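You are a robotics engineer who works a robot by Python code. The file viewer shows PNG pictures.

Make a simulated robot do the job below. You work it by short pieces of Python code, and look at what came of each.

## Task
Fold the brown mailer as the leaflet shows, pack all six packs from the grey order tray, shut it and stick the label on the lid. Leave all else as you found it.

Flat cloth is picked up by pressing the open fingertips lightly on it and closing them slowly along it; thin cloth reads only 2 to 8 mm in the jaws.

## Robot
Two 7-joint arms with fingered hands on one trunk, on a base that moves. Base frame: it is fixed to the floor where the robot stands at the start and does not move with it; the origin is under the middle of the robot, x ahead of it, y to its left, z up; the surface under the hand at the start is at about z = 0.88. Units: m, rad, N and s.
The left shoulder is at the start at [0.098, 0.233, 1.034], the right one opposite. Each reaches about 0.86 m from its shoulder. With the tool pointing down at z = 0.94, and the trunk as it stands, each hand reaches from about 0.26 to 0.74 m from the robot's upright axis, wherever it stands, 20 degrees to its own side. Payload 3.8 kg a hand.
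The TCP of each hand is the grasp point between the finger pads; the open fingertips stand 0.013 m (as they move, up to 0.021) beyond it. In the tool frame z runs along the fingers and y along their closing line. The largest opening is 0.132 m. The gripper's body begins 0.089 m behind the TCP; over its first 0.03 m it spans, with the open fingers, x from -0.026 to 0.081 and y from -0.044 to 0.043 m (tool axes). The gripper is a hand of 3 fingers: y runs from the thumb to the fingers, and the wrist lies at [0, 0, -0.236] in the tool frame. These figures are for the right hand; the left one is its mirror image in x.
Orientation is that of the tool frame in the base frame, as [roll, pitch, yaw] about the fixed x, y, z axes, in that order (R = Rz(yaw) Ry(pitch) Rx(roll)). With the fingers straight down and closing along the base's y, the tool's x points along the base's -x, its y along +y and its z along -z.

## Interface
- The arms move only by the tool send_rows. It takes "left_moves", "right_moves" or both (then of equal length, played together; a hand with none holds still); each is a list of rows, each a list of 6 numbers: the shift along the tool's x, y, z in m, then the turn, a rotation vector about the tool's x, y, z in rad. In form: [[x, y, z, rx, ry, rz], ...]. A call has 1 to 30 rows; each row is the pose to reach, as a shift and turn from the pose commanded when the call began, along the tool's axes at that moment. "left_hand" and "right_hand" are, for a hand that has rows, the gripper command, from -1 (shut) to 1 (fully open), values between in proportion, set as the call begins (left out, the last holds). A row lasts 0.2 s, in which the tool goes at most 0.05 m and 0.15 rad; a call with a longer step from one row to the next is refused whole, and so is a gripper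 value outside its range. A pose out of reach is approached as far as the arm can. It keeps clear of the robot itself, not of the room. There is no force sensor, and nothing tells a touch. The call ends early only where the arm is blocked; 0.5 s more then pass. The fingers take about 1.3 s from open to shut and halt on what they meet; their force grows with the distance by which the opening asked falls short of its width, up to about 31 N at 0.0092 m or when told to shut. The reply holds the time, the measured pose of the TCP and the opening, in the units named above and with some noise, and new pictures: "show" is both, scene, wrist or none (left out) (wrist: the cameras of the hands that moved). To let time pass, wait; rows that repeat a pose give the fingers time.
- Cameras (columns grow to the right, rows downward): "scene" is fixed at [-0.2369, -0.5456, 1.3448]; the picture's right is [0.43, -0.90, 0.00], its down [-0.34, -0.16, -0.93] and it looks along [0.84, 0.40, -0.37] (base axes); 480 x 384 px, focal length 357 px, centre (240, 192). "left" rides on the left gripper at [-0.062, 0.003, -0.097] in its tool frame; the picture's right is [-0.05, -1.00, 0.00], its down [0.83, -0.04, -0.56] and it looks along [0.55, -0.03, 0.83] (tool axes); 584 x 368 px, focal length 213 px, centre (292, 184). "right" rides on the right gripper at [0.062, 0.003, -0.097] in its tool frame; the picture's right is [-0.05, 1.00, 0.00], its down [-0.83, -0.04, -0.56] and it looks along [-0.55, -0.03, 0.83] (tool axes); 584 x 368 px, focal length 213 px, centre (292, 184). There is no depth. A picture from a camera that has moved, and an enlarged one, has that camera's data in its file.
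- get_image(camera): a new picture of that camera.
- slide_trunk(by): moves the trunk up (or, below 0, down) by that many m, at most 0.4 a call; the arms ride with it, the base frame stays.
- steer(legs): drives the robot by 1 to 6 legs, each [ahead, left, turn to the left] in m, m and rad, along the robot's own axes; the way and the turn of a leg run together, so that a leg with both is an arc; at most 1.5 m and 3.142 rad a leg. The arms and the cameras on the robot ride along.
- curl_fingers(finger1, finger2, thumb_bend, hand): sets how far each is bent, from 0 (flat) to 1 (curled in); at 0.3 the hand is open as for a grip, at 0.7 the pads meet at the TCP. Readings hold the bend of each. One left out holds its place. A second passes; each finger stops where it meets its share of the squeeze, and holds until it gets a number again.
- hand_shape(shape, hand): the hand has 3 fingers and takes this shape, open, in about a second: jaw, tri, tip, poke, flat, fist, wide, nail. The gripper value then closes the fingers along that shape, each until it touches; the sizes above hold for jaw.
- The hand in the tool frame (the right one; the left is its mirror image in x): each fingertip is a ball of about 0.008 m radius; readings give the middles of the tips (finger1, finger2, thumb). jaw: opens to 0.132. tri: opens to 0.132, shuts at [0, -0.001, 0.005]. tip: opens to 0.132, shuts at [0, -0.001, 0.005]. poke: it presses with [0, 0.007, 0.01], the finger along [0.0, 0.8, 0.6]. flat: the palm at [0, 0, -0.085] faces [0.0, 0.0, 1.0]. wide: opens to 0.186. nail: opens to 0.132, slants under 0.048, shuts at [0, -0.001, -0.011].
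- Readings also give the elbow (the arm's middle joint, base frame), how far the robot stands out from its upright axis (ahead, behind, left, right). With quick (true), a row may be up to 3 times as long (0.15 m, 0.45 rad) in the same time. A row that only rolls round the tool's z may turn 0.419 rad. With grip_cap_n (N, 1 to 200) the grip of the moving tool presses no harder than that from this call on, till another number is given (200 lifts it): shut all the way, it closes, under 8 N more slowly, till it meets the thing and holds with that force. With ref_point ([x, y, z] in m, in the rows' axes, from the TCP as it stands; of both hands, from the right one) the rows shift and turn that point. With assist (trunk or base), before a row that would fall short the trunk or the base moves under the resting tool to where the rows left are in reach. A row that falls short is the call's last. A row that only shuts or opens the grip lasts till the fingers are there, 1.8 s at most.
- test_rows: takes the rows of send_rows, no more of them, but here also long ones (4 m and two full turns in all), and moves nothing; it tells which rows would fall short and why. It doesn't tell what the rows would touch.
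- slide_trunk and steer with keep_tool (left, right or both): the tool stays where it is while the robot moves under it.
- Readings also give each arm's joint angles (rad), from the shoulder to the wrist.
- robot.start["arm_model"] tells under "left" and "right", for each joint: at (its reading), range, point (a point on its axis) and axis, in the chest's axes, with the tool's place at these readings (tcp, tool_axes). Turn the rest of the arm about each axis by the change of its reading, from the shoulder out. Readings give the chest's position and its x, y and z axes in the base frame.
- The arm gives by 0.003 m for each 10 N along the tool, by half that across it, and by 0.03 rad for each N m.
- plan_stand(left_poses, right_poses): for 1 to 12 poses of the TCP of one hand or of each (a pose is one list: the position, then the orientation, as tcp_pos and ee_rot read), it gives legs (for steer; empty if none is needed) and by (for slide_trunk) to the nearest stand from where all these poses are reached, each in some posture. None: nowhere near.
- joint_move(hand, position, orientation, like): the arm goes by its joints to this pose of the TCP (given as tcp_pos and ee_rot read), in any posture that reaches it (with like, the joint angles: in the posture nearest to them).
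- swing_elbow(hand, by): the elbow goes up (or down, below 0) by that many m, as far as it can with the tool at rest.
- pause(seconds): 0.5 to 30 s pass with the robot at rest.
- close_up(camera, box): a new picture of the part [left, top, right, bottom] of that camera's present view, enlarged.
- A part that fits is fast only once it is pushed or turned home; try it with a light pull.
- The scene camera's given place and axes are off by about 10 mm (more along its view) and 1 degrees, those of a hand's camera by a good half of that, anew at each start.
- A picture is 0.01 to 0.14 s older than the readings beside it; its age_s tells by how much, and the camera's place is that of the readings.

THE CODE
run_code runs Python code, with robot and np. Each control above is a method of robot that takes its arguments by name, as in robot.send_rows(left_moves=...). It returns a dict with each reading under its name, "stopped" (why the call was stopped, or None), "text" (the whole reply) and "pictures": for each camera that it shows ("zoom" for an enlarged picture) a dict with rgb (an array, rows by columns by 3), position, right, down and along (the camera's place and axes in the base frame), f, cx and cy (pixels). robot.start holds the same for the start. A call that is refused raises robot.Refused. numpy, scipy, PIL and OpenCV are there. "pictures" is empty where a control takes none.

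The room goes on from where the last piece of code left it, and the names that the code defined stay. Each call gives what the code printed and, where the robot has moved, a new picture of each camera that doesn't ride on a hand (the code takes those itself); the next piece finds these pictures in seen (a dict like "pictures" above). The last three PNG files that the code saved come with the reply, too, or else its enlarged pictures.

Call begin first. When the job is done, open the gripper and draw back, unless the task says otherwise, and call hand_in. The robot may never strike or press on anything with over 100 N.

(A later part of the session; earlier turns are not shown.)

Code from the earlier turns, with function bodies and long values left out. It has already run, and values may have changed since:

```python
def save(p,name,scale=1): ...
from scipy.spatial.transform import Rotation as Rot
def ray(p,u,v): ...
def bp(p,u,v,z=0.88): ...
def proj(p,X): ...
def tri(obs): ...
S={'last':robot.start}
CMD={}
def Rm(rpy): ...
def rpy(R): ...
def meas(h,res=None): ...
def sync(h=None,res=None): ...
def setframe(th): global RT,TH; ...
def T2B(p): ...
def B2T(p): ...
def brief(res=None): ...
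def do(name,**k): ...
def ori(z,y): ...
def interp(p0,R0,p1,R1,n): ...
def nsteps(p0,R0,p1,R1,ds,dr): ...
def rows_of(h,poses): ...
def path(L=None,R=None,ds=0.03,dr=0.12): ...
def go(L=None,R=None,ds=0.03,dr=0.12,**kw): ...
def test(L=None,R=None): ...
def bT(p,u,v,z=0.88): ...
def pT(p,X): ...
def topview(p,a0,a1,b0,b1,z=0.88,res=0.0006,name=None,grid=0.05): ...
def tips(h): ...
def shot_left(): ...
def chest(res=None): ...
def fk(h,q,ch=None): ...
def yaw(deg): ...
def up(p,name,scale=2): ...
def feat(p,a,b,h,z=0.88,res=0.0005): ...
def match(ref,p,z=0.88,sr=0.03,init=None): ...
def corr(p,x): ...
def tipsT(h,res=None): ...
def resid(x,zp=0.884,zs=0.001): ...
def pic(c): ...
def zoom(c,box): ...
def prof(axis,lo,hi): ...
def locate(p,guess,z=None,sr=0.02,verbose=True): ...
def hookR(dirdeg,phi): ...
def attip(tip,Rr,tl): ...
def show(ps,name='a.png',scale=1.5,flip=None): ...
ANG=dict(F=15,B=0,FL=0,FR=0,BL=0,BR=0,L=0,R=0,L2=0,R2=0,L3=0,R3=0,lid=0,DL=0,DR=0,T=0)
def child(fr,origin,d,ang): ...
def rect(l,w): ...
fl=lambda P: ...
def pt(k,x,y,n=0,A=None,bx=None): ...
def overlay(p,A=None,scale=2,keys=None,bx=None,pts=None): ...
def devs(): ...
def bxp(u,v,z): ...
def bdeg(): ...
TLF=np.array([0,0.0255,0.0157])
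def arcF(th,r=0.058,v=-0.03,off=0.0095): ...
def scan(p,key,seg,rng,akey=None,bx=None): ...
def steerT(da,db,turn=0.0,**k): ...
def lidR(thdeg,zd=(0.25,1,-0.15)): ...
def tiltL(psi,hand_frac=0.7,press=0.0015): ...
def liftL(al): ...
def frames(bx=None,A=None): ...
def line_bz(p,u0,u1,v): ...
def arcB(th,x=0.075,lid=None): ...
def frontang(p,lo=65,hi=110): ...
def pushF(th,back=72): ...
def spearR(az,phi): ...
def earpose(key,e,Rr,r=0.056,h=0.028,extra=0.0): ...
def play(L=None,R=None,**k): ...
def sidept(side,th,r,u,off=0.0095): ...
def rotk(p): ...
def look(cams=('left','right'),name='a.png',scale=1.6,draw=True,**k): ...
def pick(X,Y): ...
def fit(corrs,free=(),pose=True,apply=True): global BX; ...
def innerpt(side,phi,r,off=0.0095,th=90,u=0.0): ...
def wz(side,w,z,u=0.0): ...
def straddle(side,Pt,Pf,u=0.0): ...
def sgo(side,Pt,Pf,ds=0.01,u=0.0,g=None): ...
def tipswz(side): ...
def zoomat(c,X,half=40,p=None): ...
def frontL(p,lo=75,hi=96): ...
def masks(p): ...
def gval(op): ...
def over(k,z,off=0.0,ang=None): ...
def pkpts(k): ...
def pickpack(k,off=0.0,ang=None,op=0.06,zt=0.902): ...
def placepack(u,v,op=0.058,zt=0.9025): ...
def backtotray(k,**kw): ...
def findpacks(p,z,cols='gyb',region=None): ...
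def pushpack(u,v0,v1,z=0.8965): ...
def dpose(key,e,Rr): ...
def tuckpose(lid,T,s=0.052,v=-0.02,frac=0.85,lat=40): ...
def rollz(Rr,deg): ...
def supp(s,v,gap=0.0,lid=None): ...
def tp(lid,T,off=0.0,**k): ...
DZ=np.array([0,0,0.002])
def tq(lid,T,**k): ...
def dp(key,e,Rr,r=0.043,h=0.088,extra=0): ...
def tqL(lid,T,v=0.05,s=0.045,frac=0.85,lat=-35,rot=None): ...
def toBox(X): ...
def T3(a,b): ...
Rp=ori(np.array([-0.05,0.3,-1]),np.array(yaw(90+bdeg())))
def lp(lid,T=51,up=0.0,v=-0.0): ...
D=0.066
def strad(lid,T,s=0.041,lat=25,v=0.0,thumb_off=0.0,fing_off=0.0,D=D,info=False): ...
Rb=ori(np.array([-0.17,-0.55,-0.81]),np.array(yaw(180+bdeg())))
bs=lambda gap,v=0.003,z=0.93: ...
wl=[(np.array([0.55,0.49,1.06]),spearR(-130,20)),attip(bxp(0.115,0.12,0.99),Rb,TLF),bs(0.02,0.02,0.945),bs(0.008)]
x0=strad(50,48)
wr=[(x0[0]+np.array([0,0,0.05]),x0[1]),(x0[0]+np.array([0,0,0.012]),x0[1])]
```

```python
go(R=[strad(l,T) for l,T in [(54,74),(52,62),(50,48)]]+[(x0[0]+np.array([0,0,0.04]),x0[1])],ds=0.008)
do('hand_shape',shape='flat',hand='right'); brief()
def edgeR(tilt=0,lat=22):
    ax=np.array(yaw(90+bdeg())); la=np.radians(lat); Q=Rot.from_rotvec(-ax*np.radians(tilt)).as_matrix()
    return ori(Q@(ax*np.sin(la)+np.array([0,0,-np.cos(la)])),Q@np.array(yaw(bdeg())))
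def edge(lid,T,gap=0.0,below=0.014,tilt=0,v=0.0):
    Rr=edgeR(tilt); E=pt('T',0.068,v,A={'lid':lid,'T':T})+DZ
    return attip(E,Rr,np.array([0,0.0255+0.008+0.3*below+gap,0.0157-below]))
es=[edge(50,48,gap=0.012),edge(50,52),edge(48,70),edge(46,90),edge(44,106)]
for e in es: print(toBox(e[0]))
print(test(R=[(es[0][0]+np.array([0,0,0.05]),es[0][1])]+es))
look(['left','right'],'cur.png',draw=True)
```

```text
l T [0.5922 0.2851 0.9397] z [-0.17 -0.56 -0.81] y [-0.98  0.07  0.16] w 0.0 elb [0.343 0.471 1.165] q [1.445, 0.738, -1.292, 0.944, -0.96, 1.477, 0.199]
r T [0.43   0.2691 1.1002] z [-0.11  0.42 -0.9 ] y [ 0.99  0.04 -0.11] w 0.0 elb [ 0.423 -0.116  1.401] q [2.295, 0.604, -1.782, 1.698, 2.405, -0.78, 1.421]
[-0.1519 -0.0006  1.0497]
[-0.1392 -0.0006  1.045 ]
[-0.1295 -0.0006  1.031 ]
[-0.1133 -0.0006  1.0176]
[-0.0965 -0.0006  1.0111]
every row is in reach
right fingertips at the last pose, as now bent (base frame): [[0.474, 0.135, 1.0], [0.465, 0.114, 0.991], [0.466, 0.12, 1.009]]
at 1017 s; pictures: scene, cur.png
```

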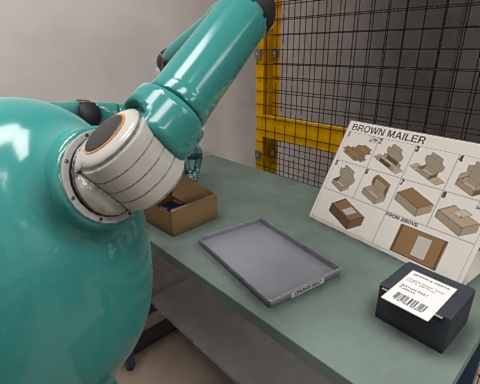

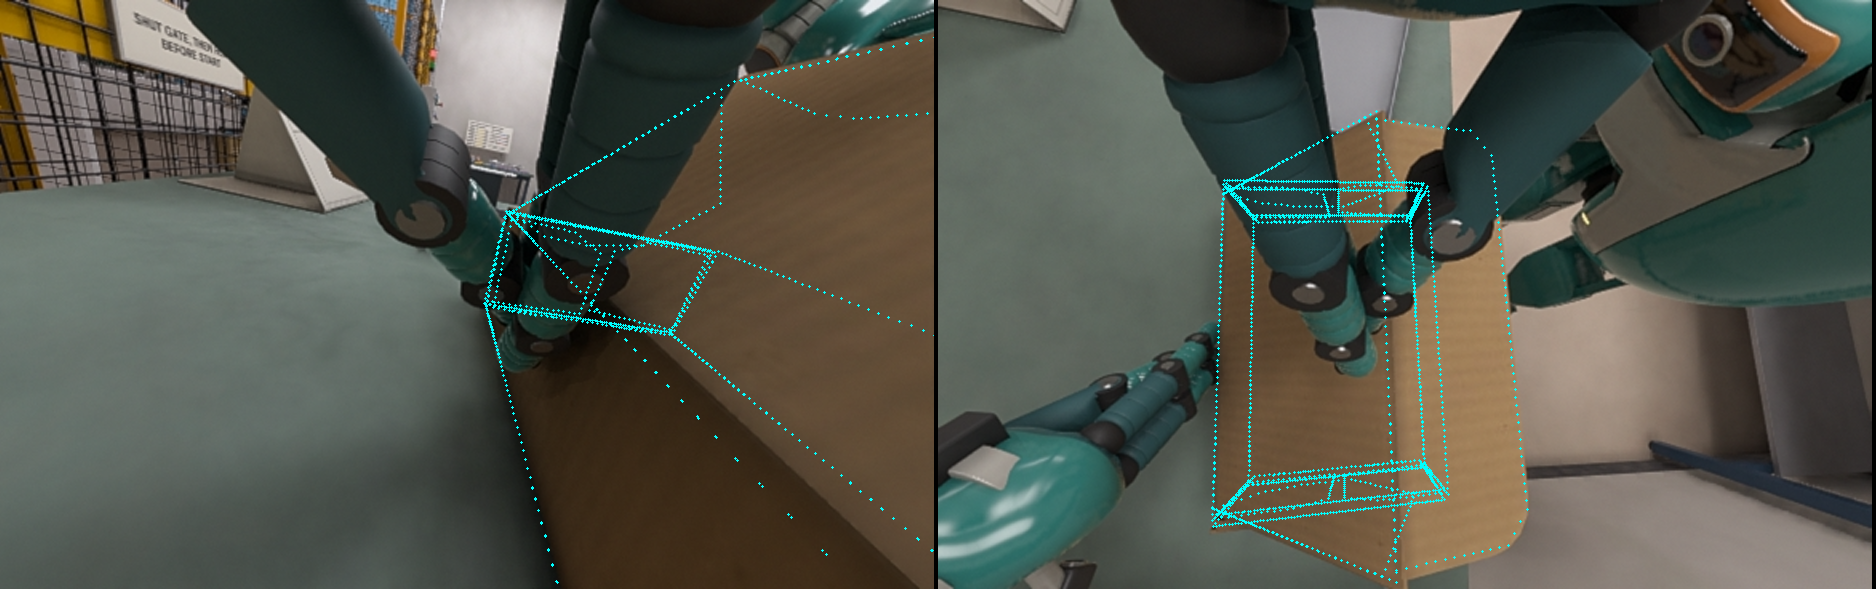

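```python
go(R=[(es[0][0]+np.array([0,0,0.055]),es[0][1]),es[0]],ds=0.02); print(devs())
look(['left','right'],'cur0.png',draw=True)
go(R=[edge(50,50),edge(49.5,58),edge(49,66),edge(48,75)],ds=0.004); print(devs(),tips('right')); brief()
look(['left','right'],'cur.png',draw=True,A={'lid':48,'T':75})
```

```text
('dL', array([-0.0007, -0.0016,  0.0011]), 'dR', array([-0.0004, -0.001 ,  0.0003]))
('dL', array([-0.0002, -0.0016,  0.0005]), 'dR', array([-0.0014,  0.0002,  0.0005])) [[ 0.0114  0.025   0.0167]
 [-0.0126  0.0222  0.0157]
 [ 0.      0.0221  0.0019]]
l T [0.5928 0.2851 0.9392] z [-0.17 -0.56 -0.81] y [-0.98  0.07  0.16] w 0.0 elb [0.34  0.474 1.169] q [1.443, 0.735, -1.293, 0.941, -0.96, 1.478, 0.197]
r T [0.346  0.268  1.0264] z [-0.01  0.37 -0.93] y [1.   0.04 0.01] w 0.0 elb [ 0.363 -0.047  1.441] q [2.52, 0.396, -1.967, 1.972, 2.222, -0.41, 1.798]
at 1023 s; pictures: scene, cur0.png, cur.png
```

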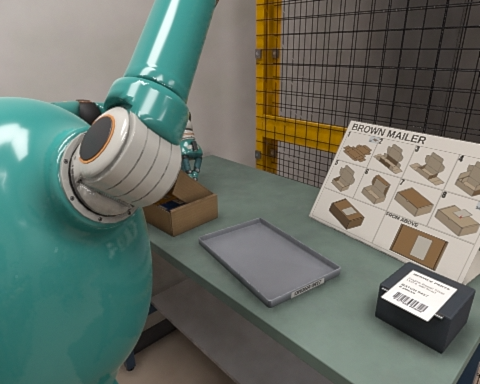

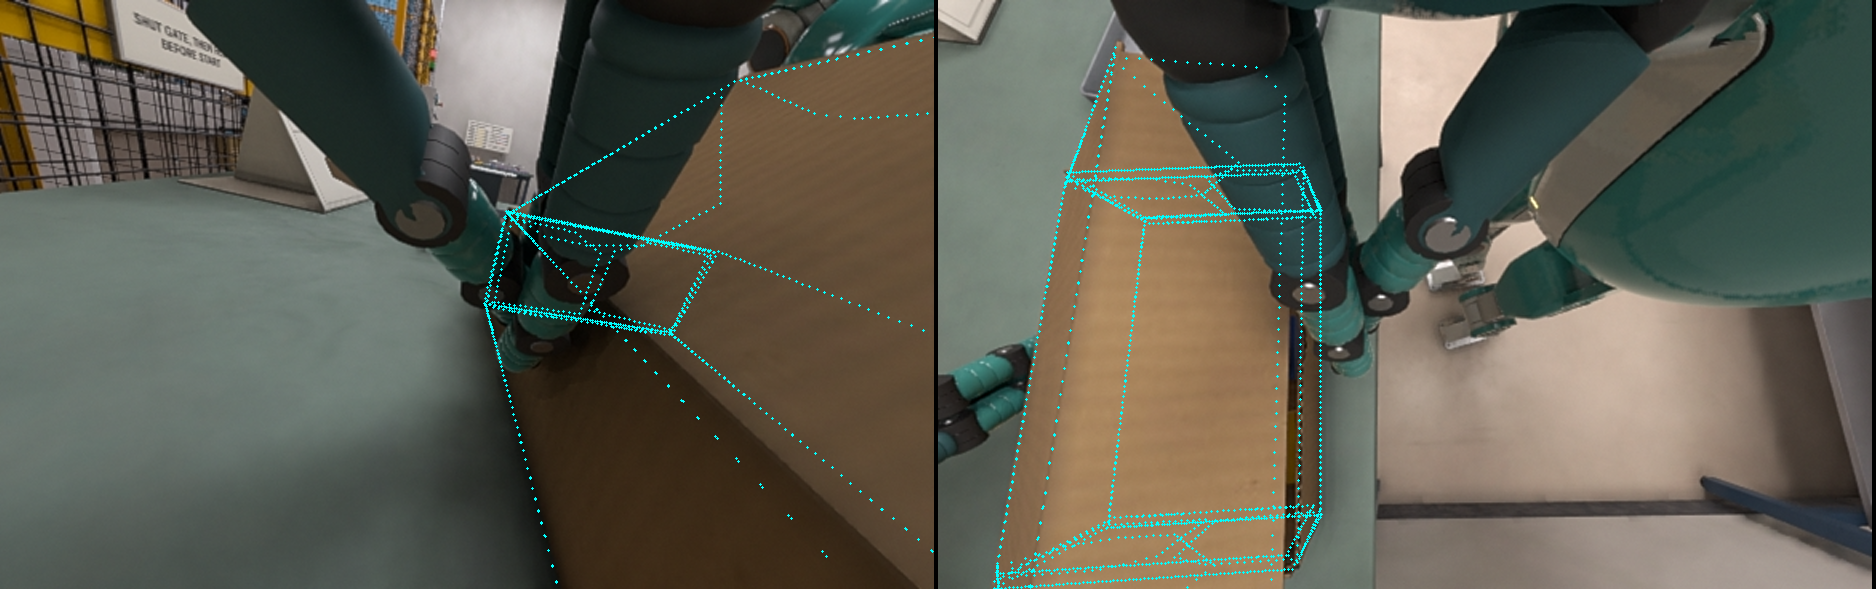

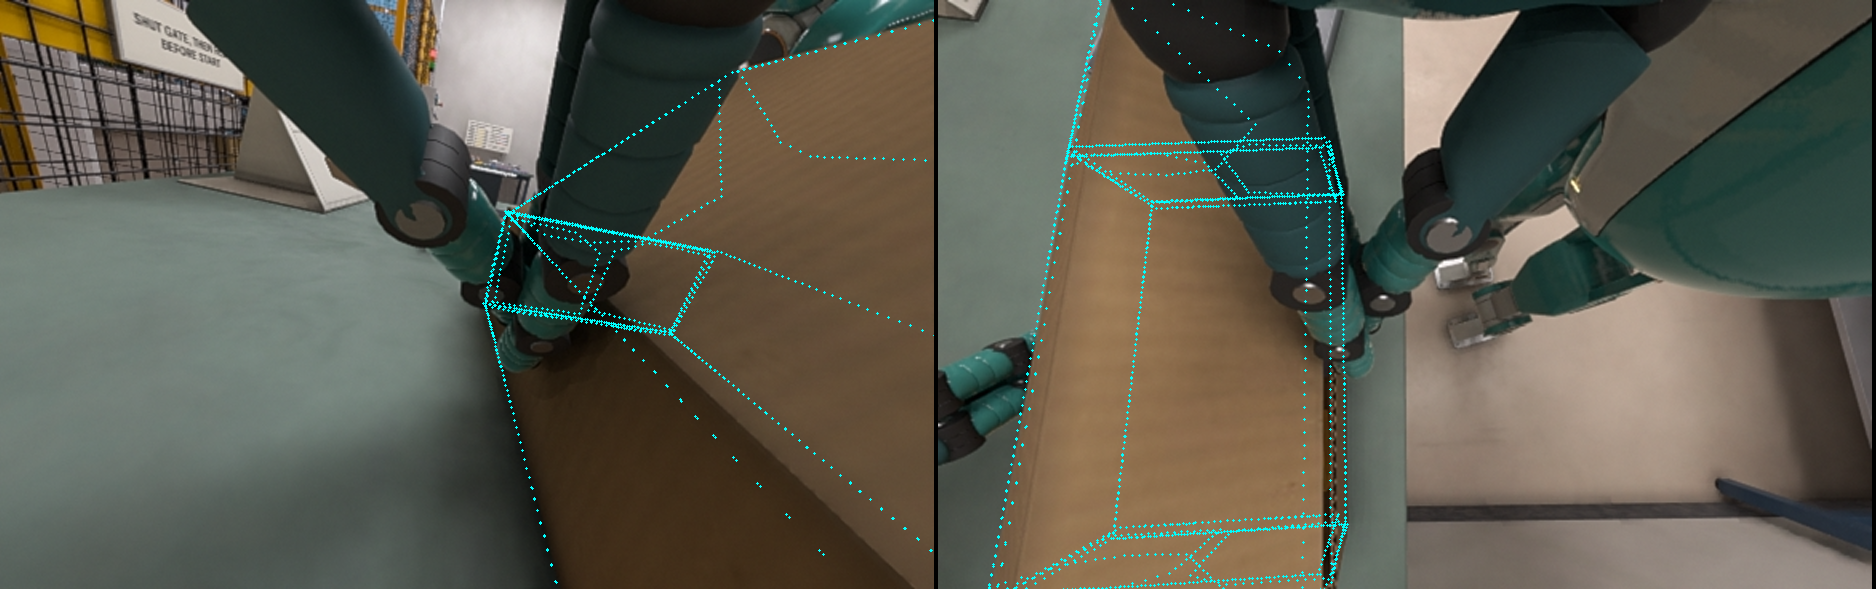

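```python
go(R=[edge(47.5,82),edge(47,89),edge(46.5,96),edge(46,103)],ds=0.004); print(devs(),tips('right'))
look(['left','right'],'cur.png',draw=True,A={'lid':46,'T':100})
look(['right'],'cur0.png',scale=3,draw=False)
```

```text
('dL', array([-0.0002, -0.0018,  0.0007]), 'dR', array([-0.0011,  0.0002,  0.0006])) [[ 0.012   0.0236  0.0159]
 [-0.0126  0.0222  0.0157]
 [-0.0005  0.0208  0.0015]]
at 1026 s; pictures: scene, cur.png, cur0.png
```

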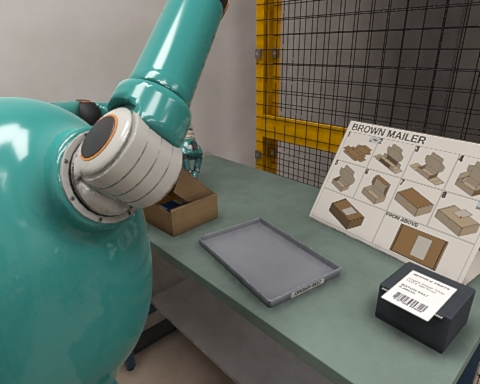

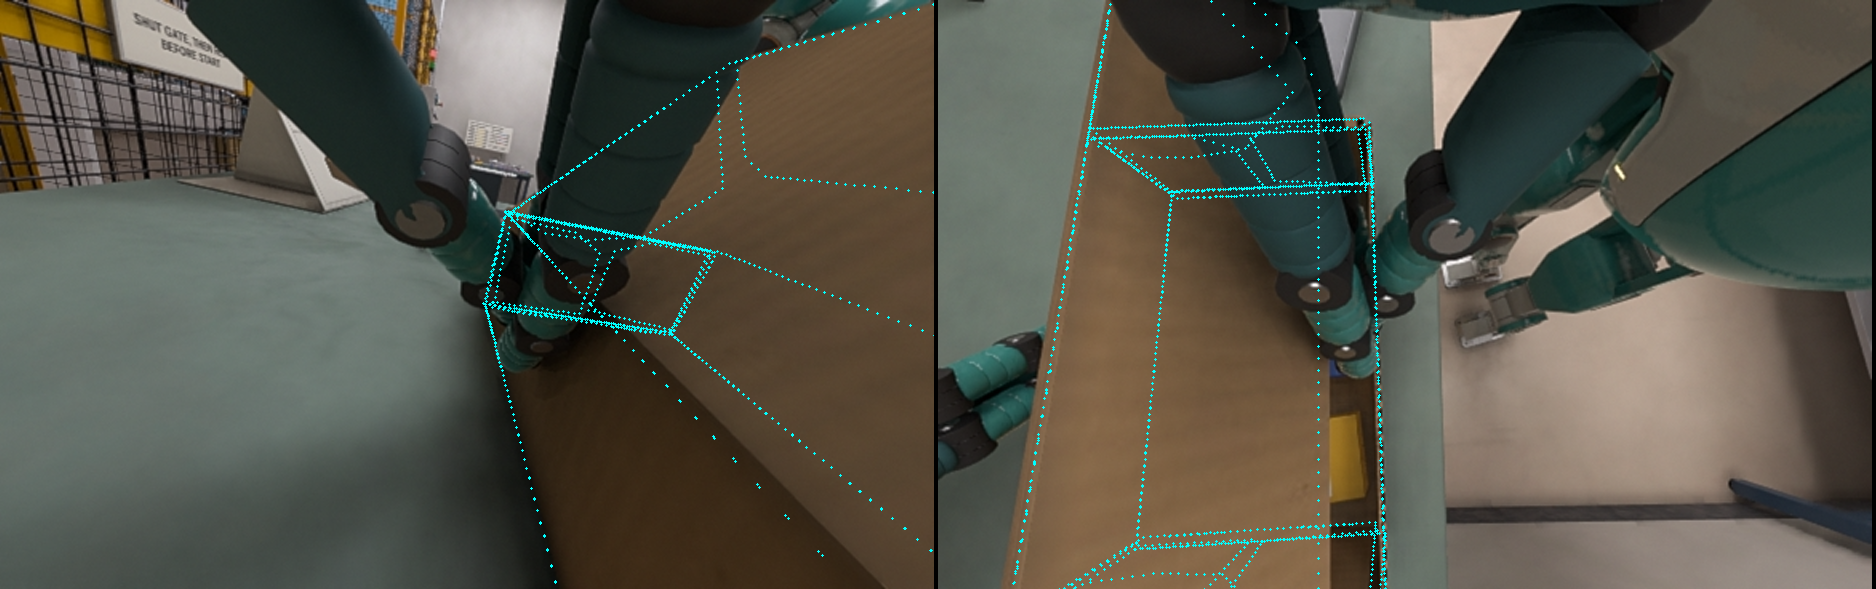

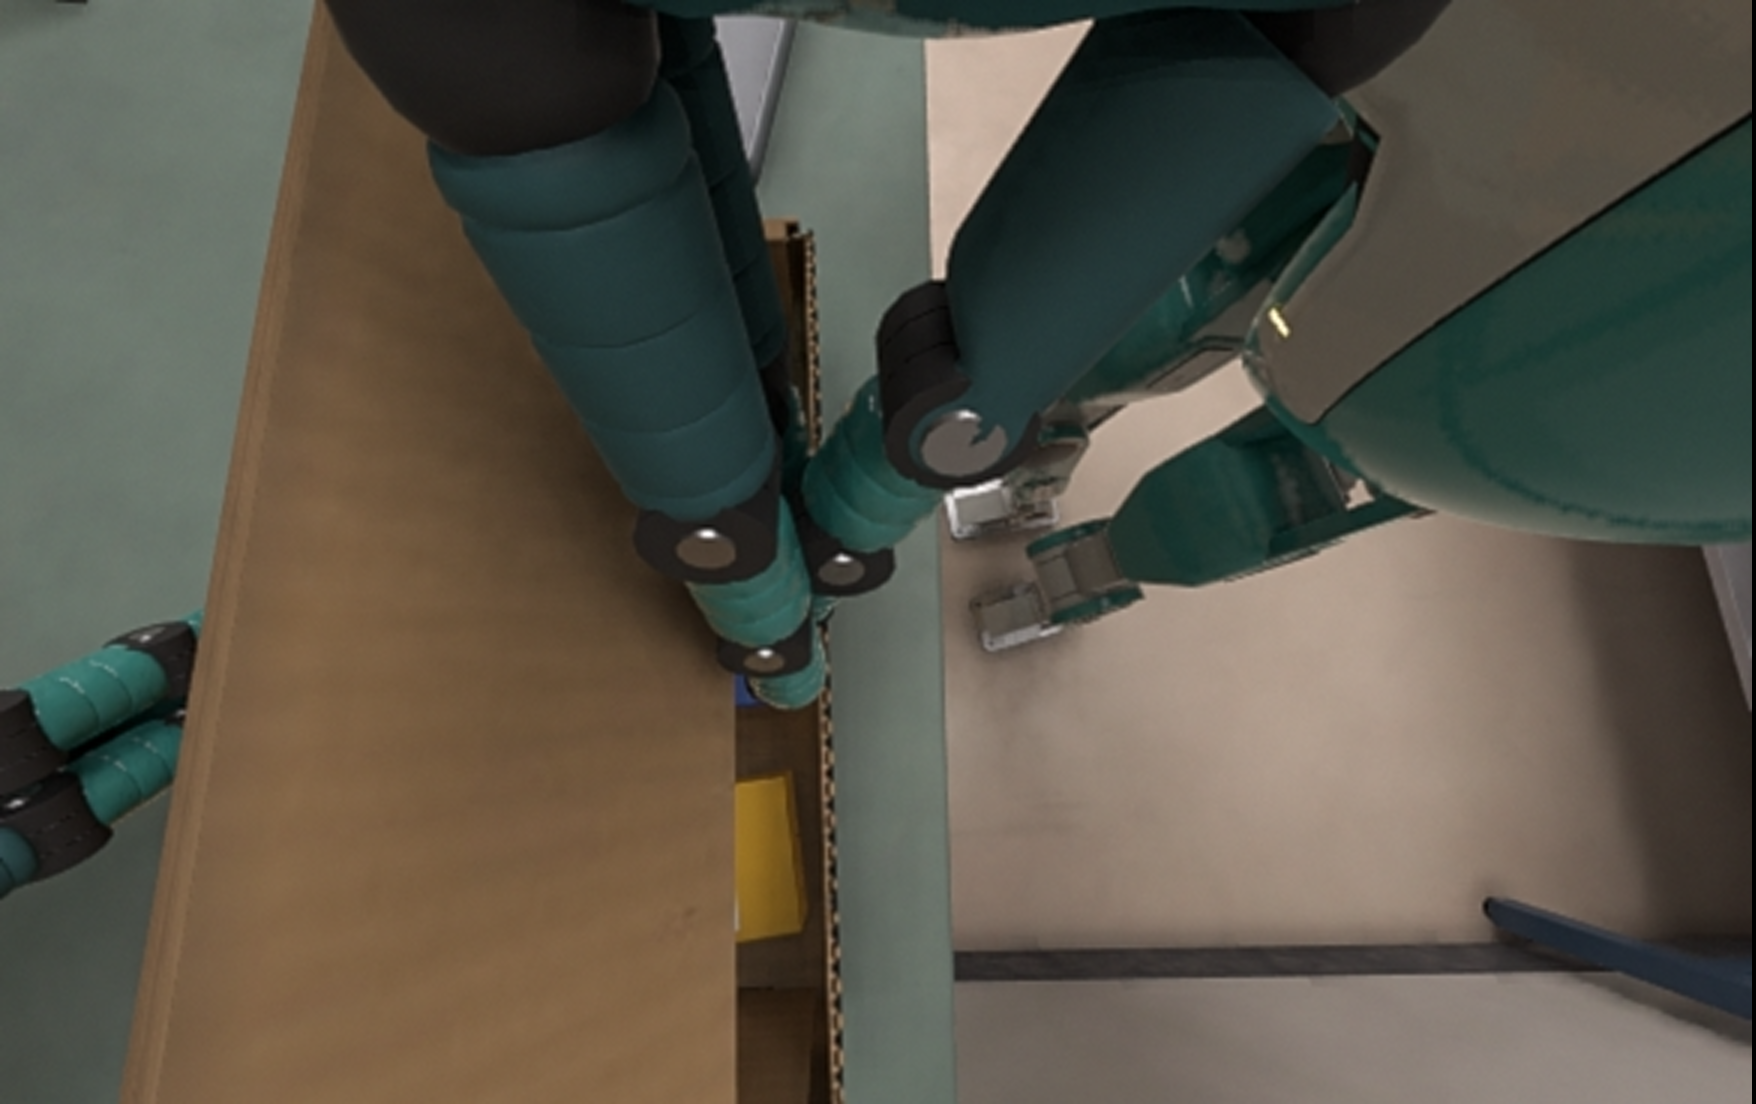

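```python
go(R=[edge(46,107)],ds=0.003); do('pause',seconds=1.0)
look(['right'],'cur0.png',draw=True,A={'lid':46,'T':101})
go(R=[edge(47,95),edge(48,82),edge(49,70),edge(50,60),edge(50,52,gap=0.004)],ds=0.006)
p=B2T(CMD['right'][0]); go(R=[(p+np.array([0.0,0,0.05]),CMD['right'][1]),(x0[0]+np.array([-0.01,0,0.04]),x0[1])],ds=0.02)
do('hand_shape',shape='jaw',hand='right')
play(R=[CMD['right']]*4,rh=gval(0.076-0.017)); print(tips('right'))
look(['left','right'],'cur.png',draw=True,A={'lid':50,'T':64})
```

```text
[[ 0.0119  0.0365  0.0052]
 [-0.0112  0.0379  0.0052]
 [ 0.0004 -0.0384  0.0038]]
at 1036 s; pictures: scene, cur0.png, cur.png
```

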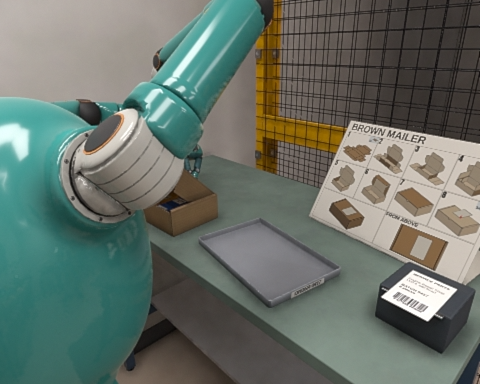

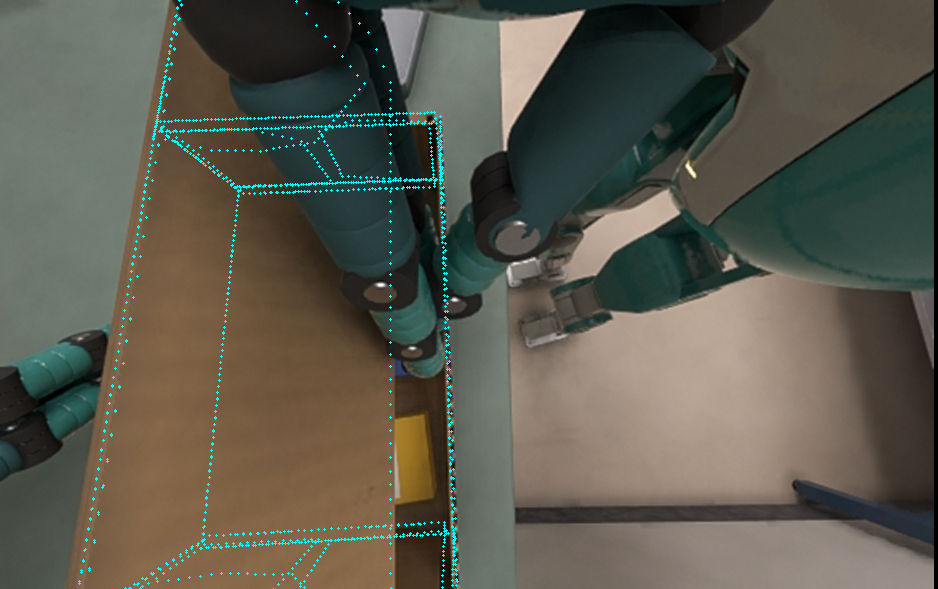

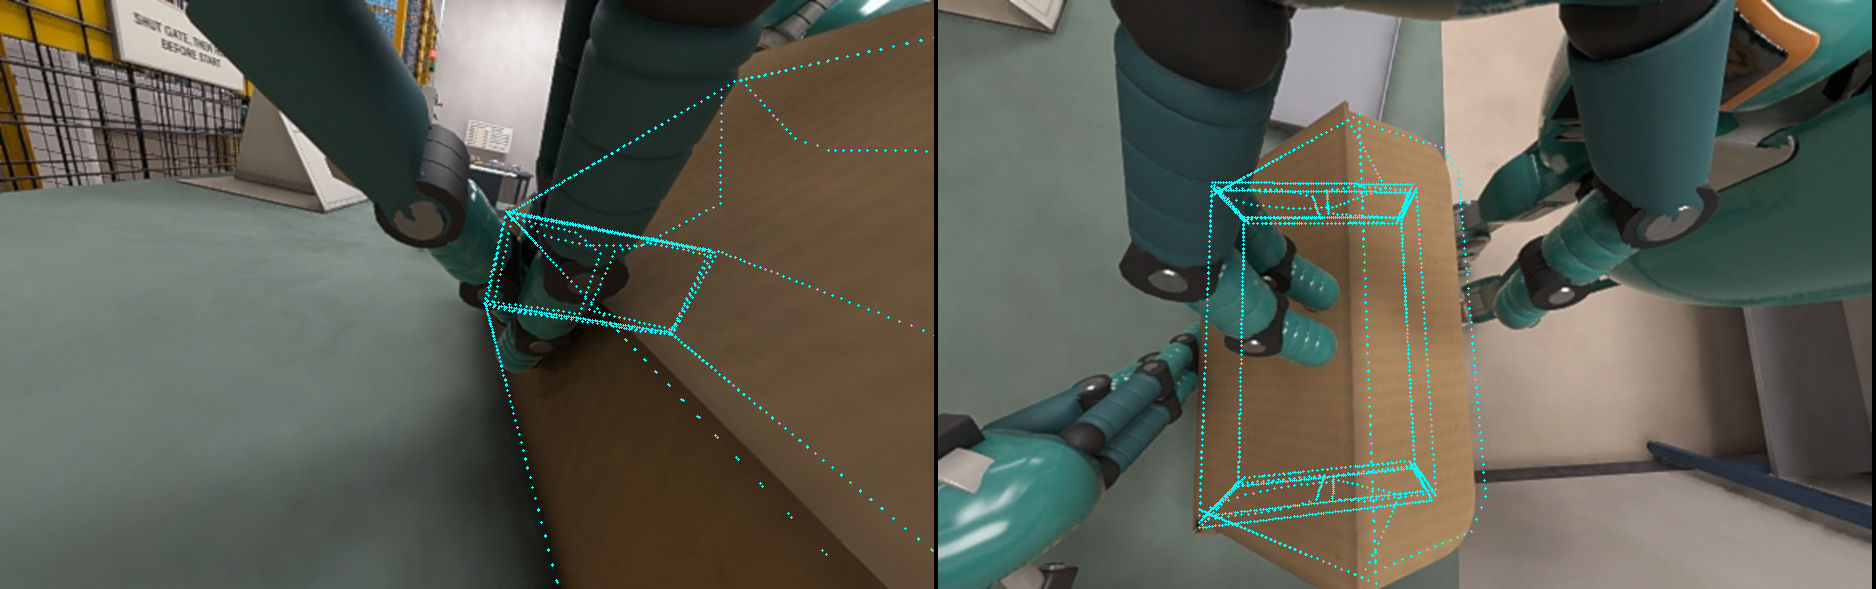

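```python
fit([('lid',0.153,-0.1138,1345,105),('T',0.067,-0.095,1449,165),('T',0.067,0.095,1474,515),('lid',0.153,0.0,1353,330)],free=('lid','T'),pose=False)
D=0.0755
def st(l,T,s=0.053,**k): return strad(l,T,s=s,D=D,**k)
l0,T0=ANG['lid'],ANG['T']
for l,T in [(l0,T0),(57,T0),(58,78),(58,90),(59,101),(66,102)]: st(l,T,info=True)
x=st(l0,T0)
go(R=[(x[0]-B2T(x[1][:,2])*0.02,x[1]),(x[0]-B2T(x[1][:,2])*0.004,x[1])],ds=0.01)
look(['left','right'],'cur0.png',draw=True)
go(R=[st(l,T) for l,T in [(l0+3,T0),(l0+7,T0),(56,T0+1),(57.5,T0+5),(58,78)]],ds=0.005); print(devs(),tips('right'))
look(['left','right'],'cur.png',draw=True,A={'lid':58,'T':78})
```

```text
fit [0.4739 0.2733] 2.21 {'lid': 46.2, 'T': 68.7} res [1.1 1.  7.7 4.6]
46.15676403135237 68.70527399669872 r from crease 0.023 y [0.99 0.04 0.1 ] tipdist 0.188 tip [-0.0891 -0.      1.0348]
57 68.70527399669872 r from crease 0.023 y [0.96 0.04 0.29] tipdist 0.188 tip [-0.1013 -0.      1.0014]
58 78 r from crease 0.027 y [0.92 0.04 0.38] tipdist 0.1793 tip [-0.0951  0.      0.9899]
58 90 r from crease 0.033 y [0.9  0.03 0.44] tipdist 0.167 tip [-0.0843  0.      0.9811]
59 101 r from crease 0.042 y [0.88 0.03 0.48] tipdist 0.1549 tip [-0.0732  0.      0.9725]
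66 102 r from crease 0.043 y [0.81 0.03 0.58] tipdist 0.1537 tip [-0.0733  0.      0.9533]
('dL', array([ 0.0008, -0.0015,  0.0003]), 'dR', array([ 0.0006, -0.0003,  0.0009])) [[ 0.0119  0.0365  0.0052]
 [-0.0125  0.0371  0.0056]
 [-0.0002 -0.0392  0.0046]]
at 1040 s; pictures: scene, cur0.png, cur.png
```

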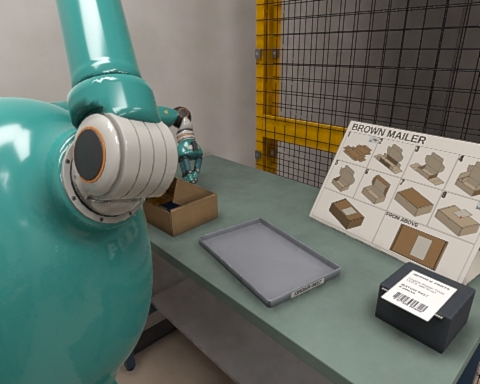

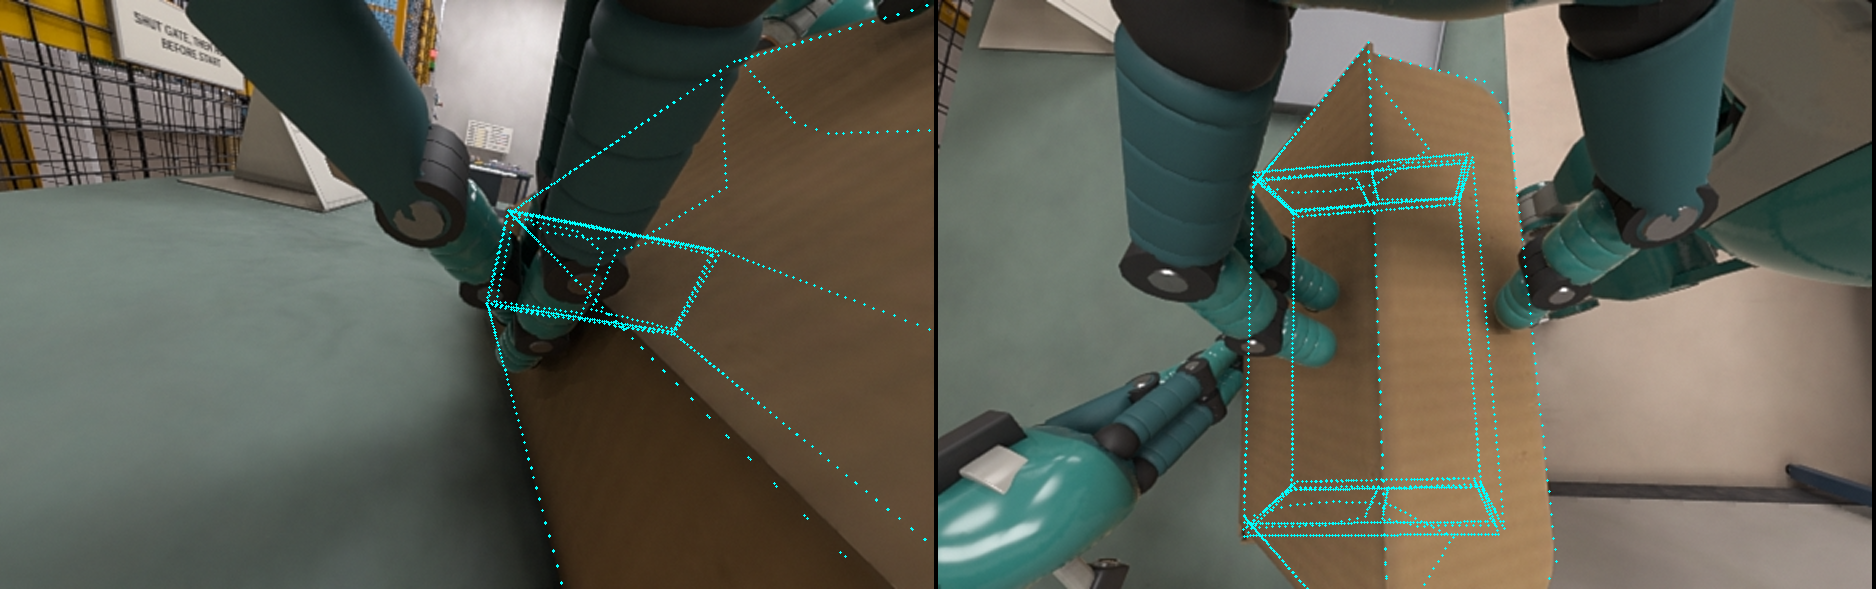

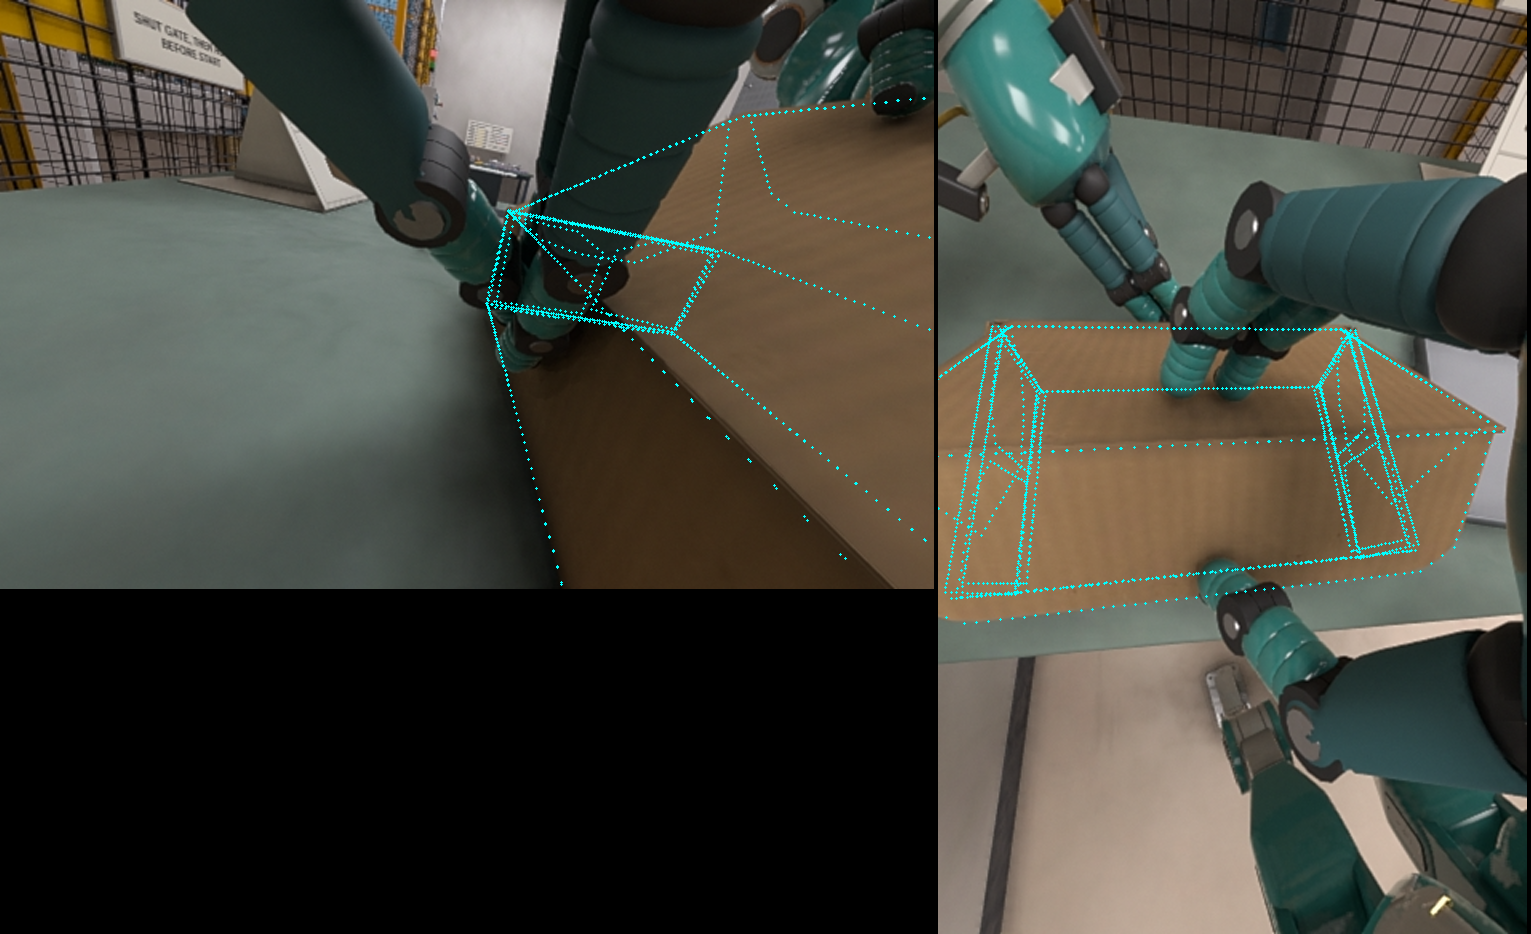

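```python
go(R=[st(l,T) for l,T in [(58,84),(58,90),(58.5,96),(59,101)]],ds=0.004); print(devs(),tips('right')); brief()
look(['left','right'],'cur.png',draw=True,A={'lid':59,'T':101})
look(['right'],'cur0.png',scale=2.2,draw=False)
```

```text
dev right [-0.0006 -0.0014  0.0035] 0.038
('dL', array([-0.    , -0.0009,  0.0006]), 'dR', array([-0.0006, -0.0014,  0.0035])) [[ 0.0119  0.0365  0.0052]
 [-0.0125  0.0371  0.0056]
 [-0.0002 -0.0392  0.0046]]
l T [0.593  0.2858 0.9393] z [-0.17 -0.56 -0.81] y [-0.98  0.07  0.16] w 0.0 elb [0.345 0.473 1.169] q [1.454, 0.744, -1.304, 0.949, -0.949, 1.473, 0.199]
r T [0.4276 0.2682 1.016 ] z [ 0.38  0.44 -0.81] y [0.9  0.04 0.44] w 0.0591 elb [0.221 0.048 1.457] q [2.951, 0.002, -2.381, 2.032, 2.878, 0.147, 1.262]
at 1042 s; pictures: scene, cur.png, cur0.png
```

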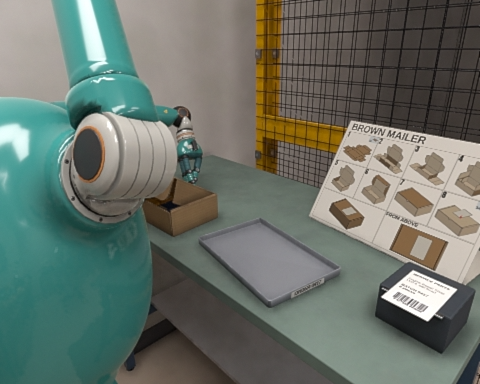

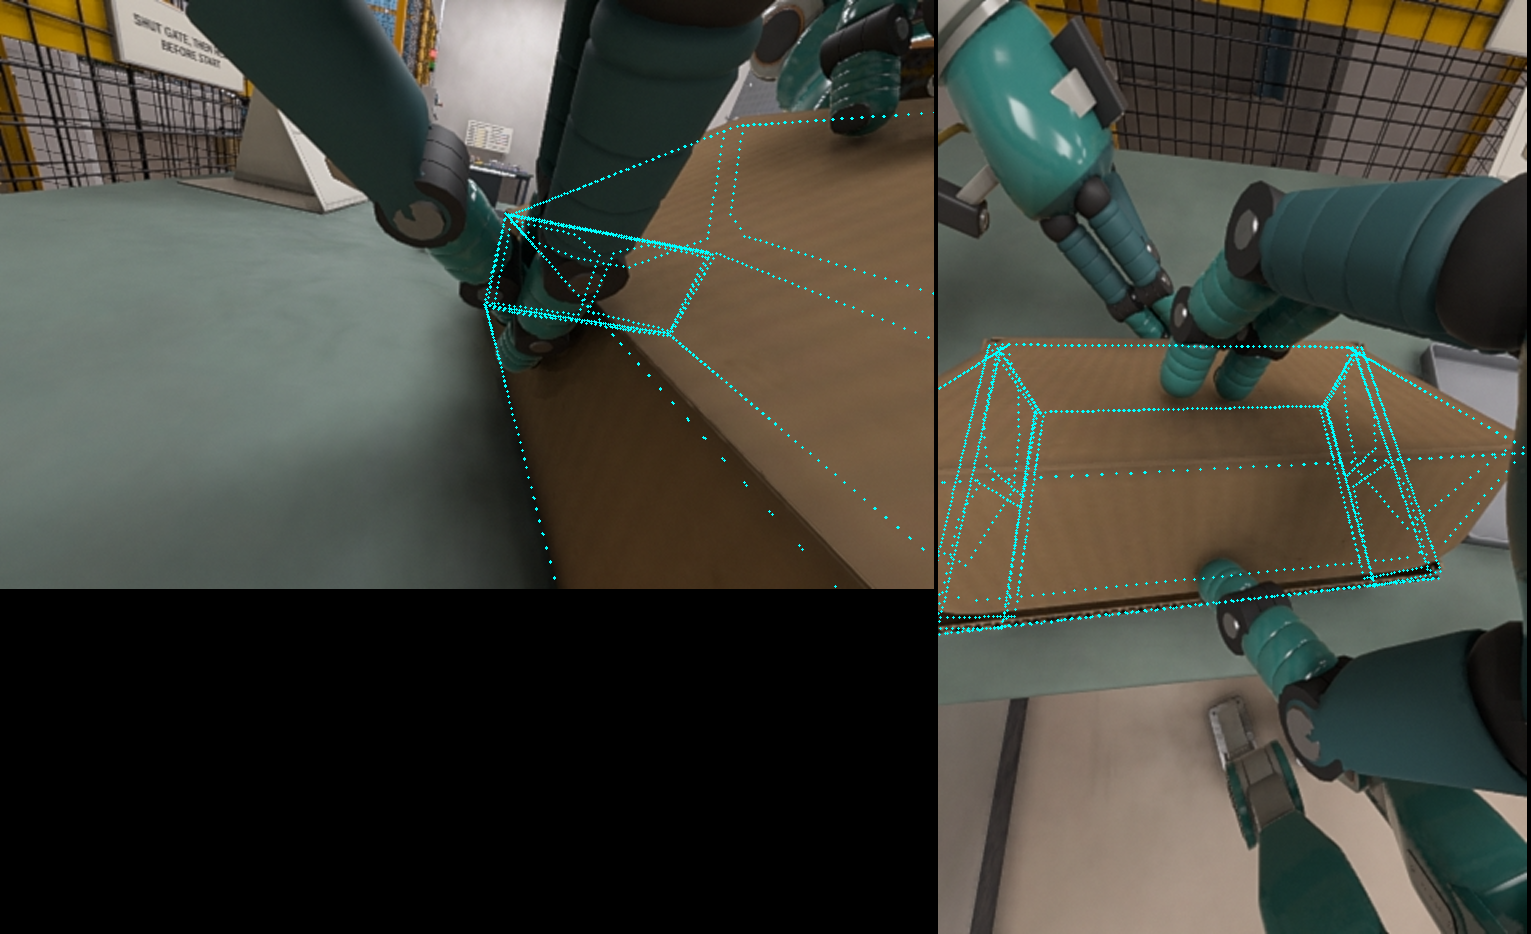

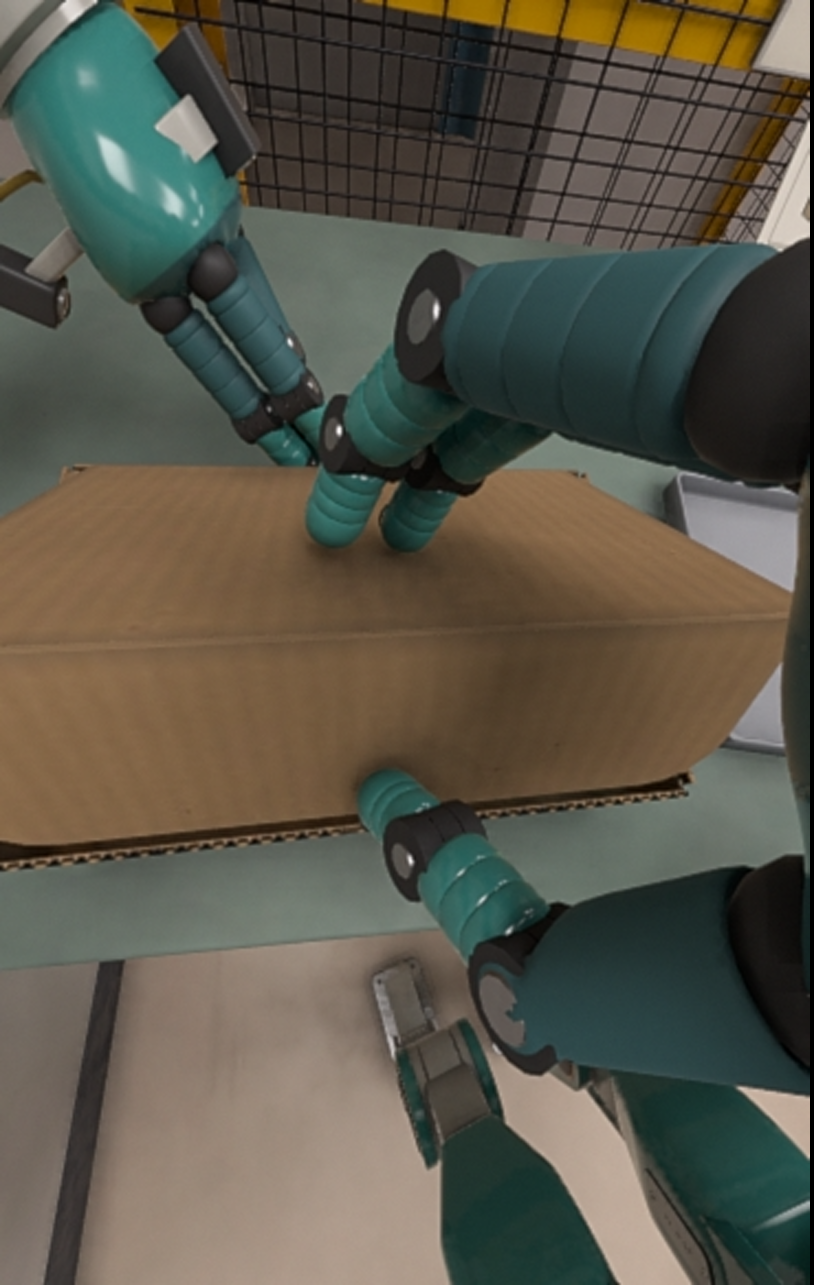

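```python
res=do('swing_elbow',hand='right',by=-0.08); brief(); print(devs())
Rc=meas('right')[1]; tl=tips('right')
def two(lid,T,Rr=None,v=None,info=False):
    Rr=Rc if Rr is None else Rr
    f=frames(A={'lid':lid,'T':T}); off=np.array([B2T(Rr@t) for t in tl])
    oL,e1,_,nL=f['lid']; oT,t1,ax,nT=f['T']; k=int(np.argmax(off[:2]@nL))
    axv=np.array(yaw(90+bdeg())); v=toBox(B2T(meas('right')[0]))[1] if v is None else v
    p=np.linalg.solve(np.array([nL,nT,axv]),[nL@(oL+DZ-off[k])-0.0095,nT@(oT+DZ-off[2])-0.0095,axv@bxp(0,v,0)])
    if info: print(lid,T,'tcp',toBox(p),'s %.3f'%((p+off[2]-oT-DZ)@t1),'thumb',toBox(p+off[2]),'tip',toBox(pt('T',0.067,0,A={'lid':lid,'T':T})+DZ))
    return (p,Rr)
print('now',toBox(B2T(meas('right')[0])),[toBox(t) for t in tipsT('right')])
PS=[(58.5,97),(58.5,101),(60,104),(63,104),(66,104),(68,104),(70,104)]
for l,T in PS: two(l,T,info=True)
print(test(R=[two(l,T) for l,T in PS]))
look(['left','right'],'cur.png',draw=True,A={'lid':58.5,'T':97})
```

```text
l T [0.5929 0.2859 0.9393] z [-0.17 -0.56 -0.81] y [-0.98  0.07  0.16] w 0.0 elb [0.345 0.473 1.169] q [1.454, 0.744, -1.304, 0.949, -0.949, 1.473, 0.199]
r T [0.4277 0.2684 1.016 ] z [ 0.38  0.44 -0.81] y [0.9  0.04 0.44] w 0.0588 elb [0.221 0.048 1.457] q [2.951, 0.002, -2.381, 2.032, 2.878, 0.148, 1.262]
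('dL', array([-0.    , -0.0008,  0.0006]), 'dR', array([-0.0005, -0.0013,  0.0035]))
now [-0.0463 -0.0031  1.016 ] [array([-0.0138,  0.01  ,  1.0325]), array([-0.0085, -0.0119,  1.0231]), array([-0.0796, -0.0015,  0.9948])]
58.5 97 tcp [-0.0461 -0.0031  1.0165] s 0.052 thumb [-0.0794 -0.0015  0.9953] tip [-0.0774 -0.      0.9777]
58.5 101 tcp [-0.0431 -0.0031  1.0145] s 0.052 thumb [-0.0763 -0.0015  0.9933] tip [-0.0731  0.      0.9758]
60 104 tcp [-0.0413 -0.0031  1.0101] s 0.051 thumb [-0.0745 -0.0015  0.989 ] tip [-0.0702  0.      0.9706]
63 104 tcp [-0.0422 -0.0031  1.0045] s 0.048 thumb [-0.0754 -0.0015  0.9833] tip [-0.0708  0.      0.9627]
66 104 tcp [-0.0429 -0.0031  0.999 ] s 0.045 thumb [-0.0761 -0.0015  0.9778] tip [-0.071  -0.      0.9548]
68 104 tcp [-0.0432 -0.0031  0.9954] s 0.044 thumb [-0.0765 -0.0015  0.9742] tip [-0.0709  0.      0.9495]
70 104 tcp [-0.0436 -0.0031  0.9919] s 0.042 thumb [-0.0768 -0.0015  0.9707] tip [-0.0706 -0.      0.9442]
every row is in reach
right fingertips at the last pose, as now bent (base frame): [[0.53, 0.111, 1.009], [0.528, 0.089, 0.999], [0.462, 0.12, 0.975]]
at 1043 s; pictures: scene, cur.png
```

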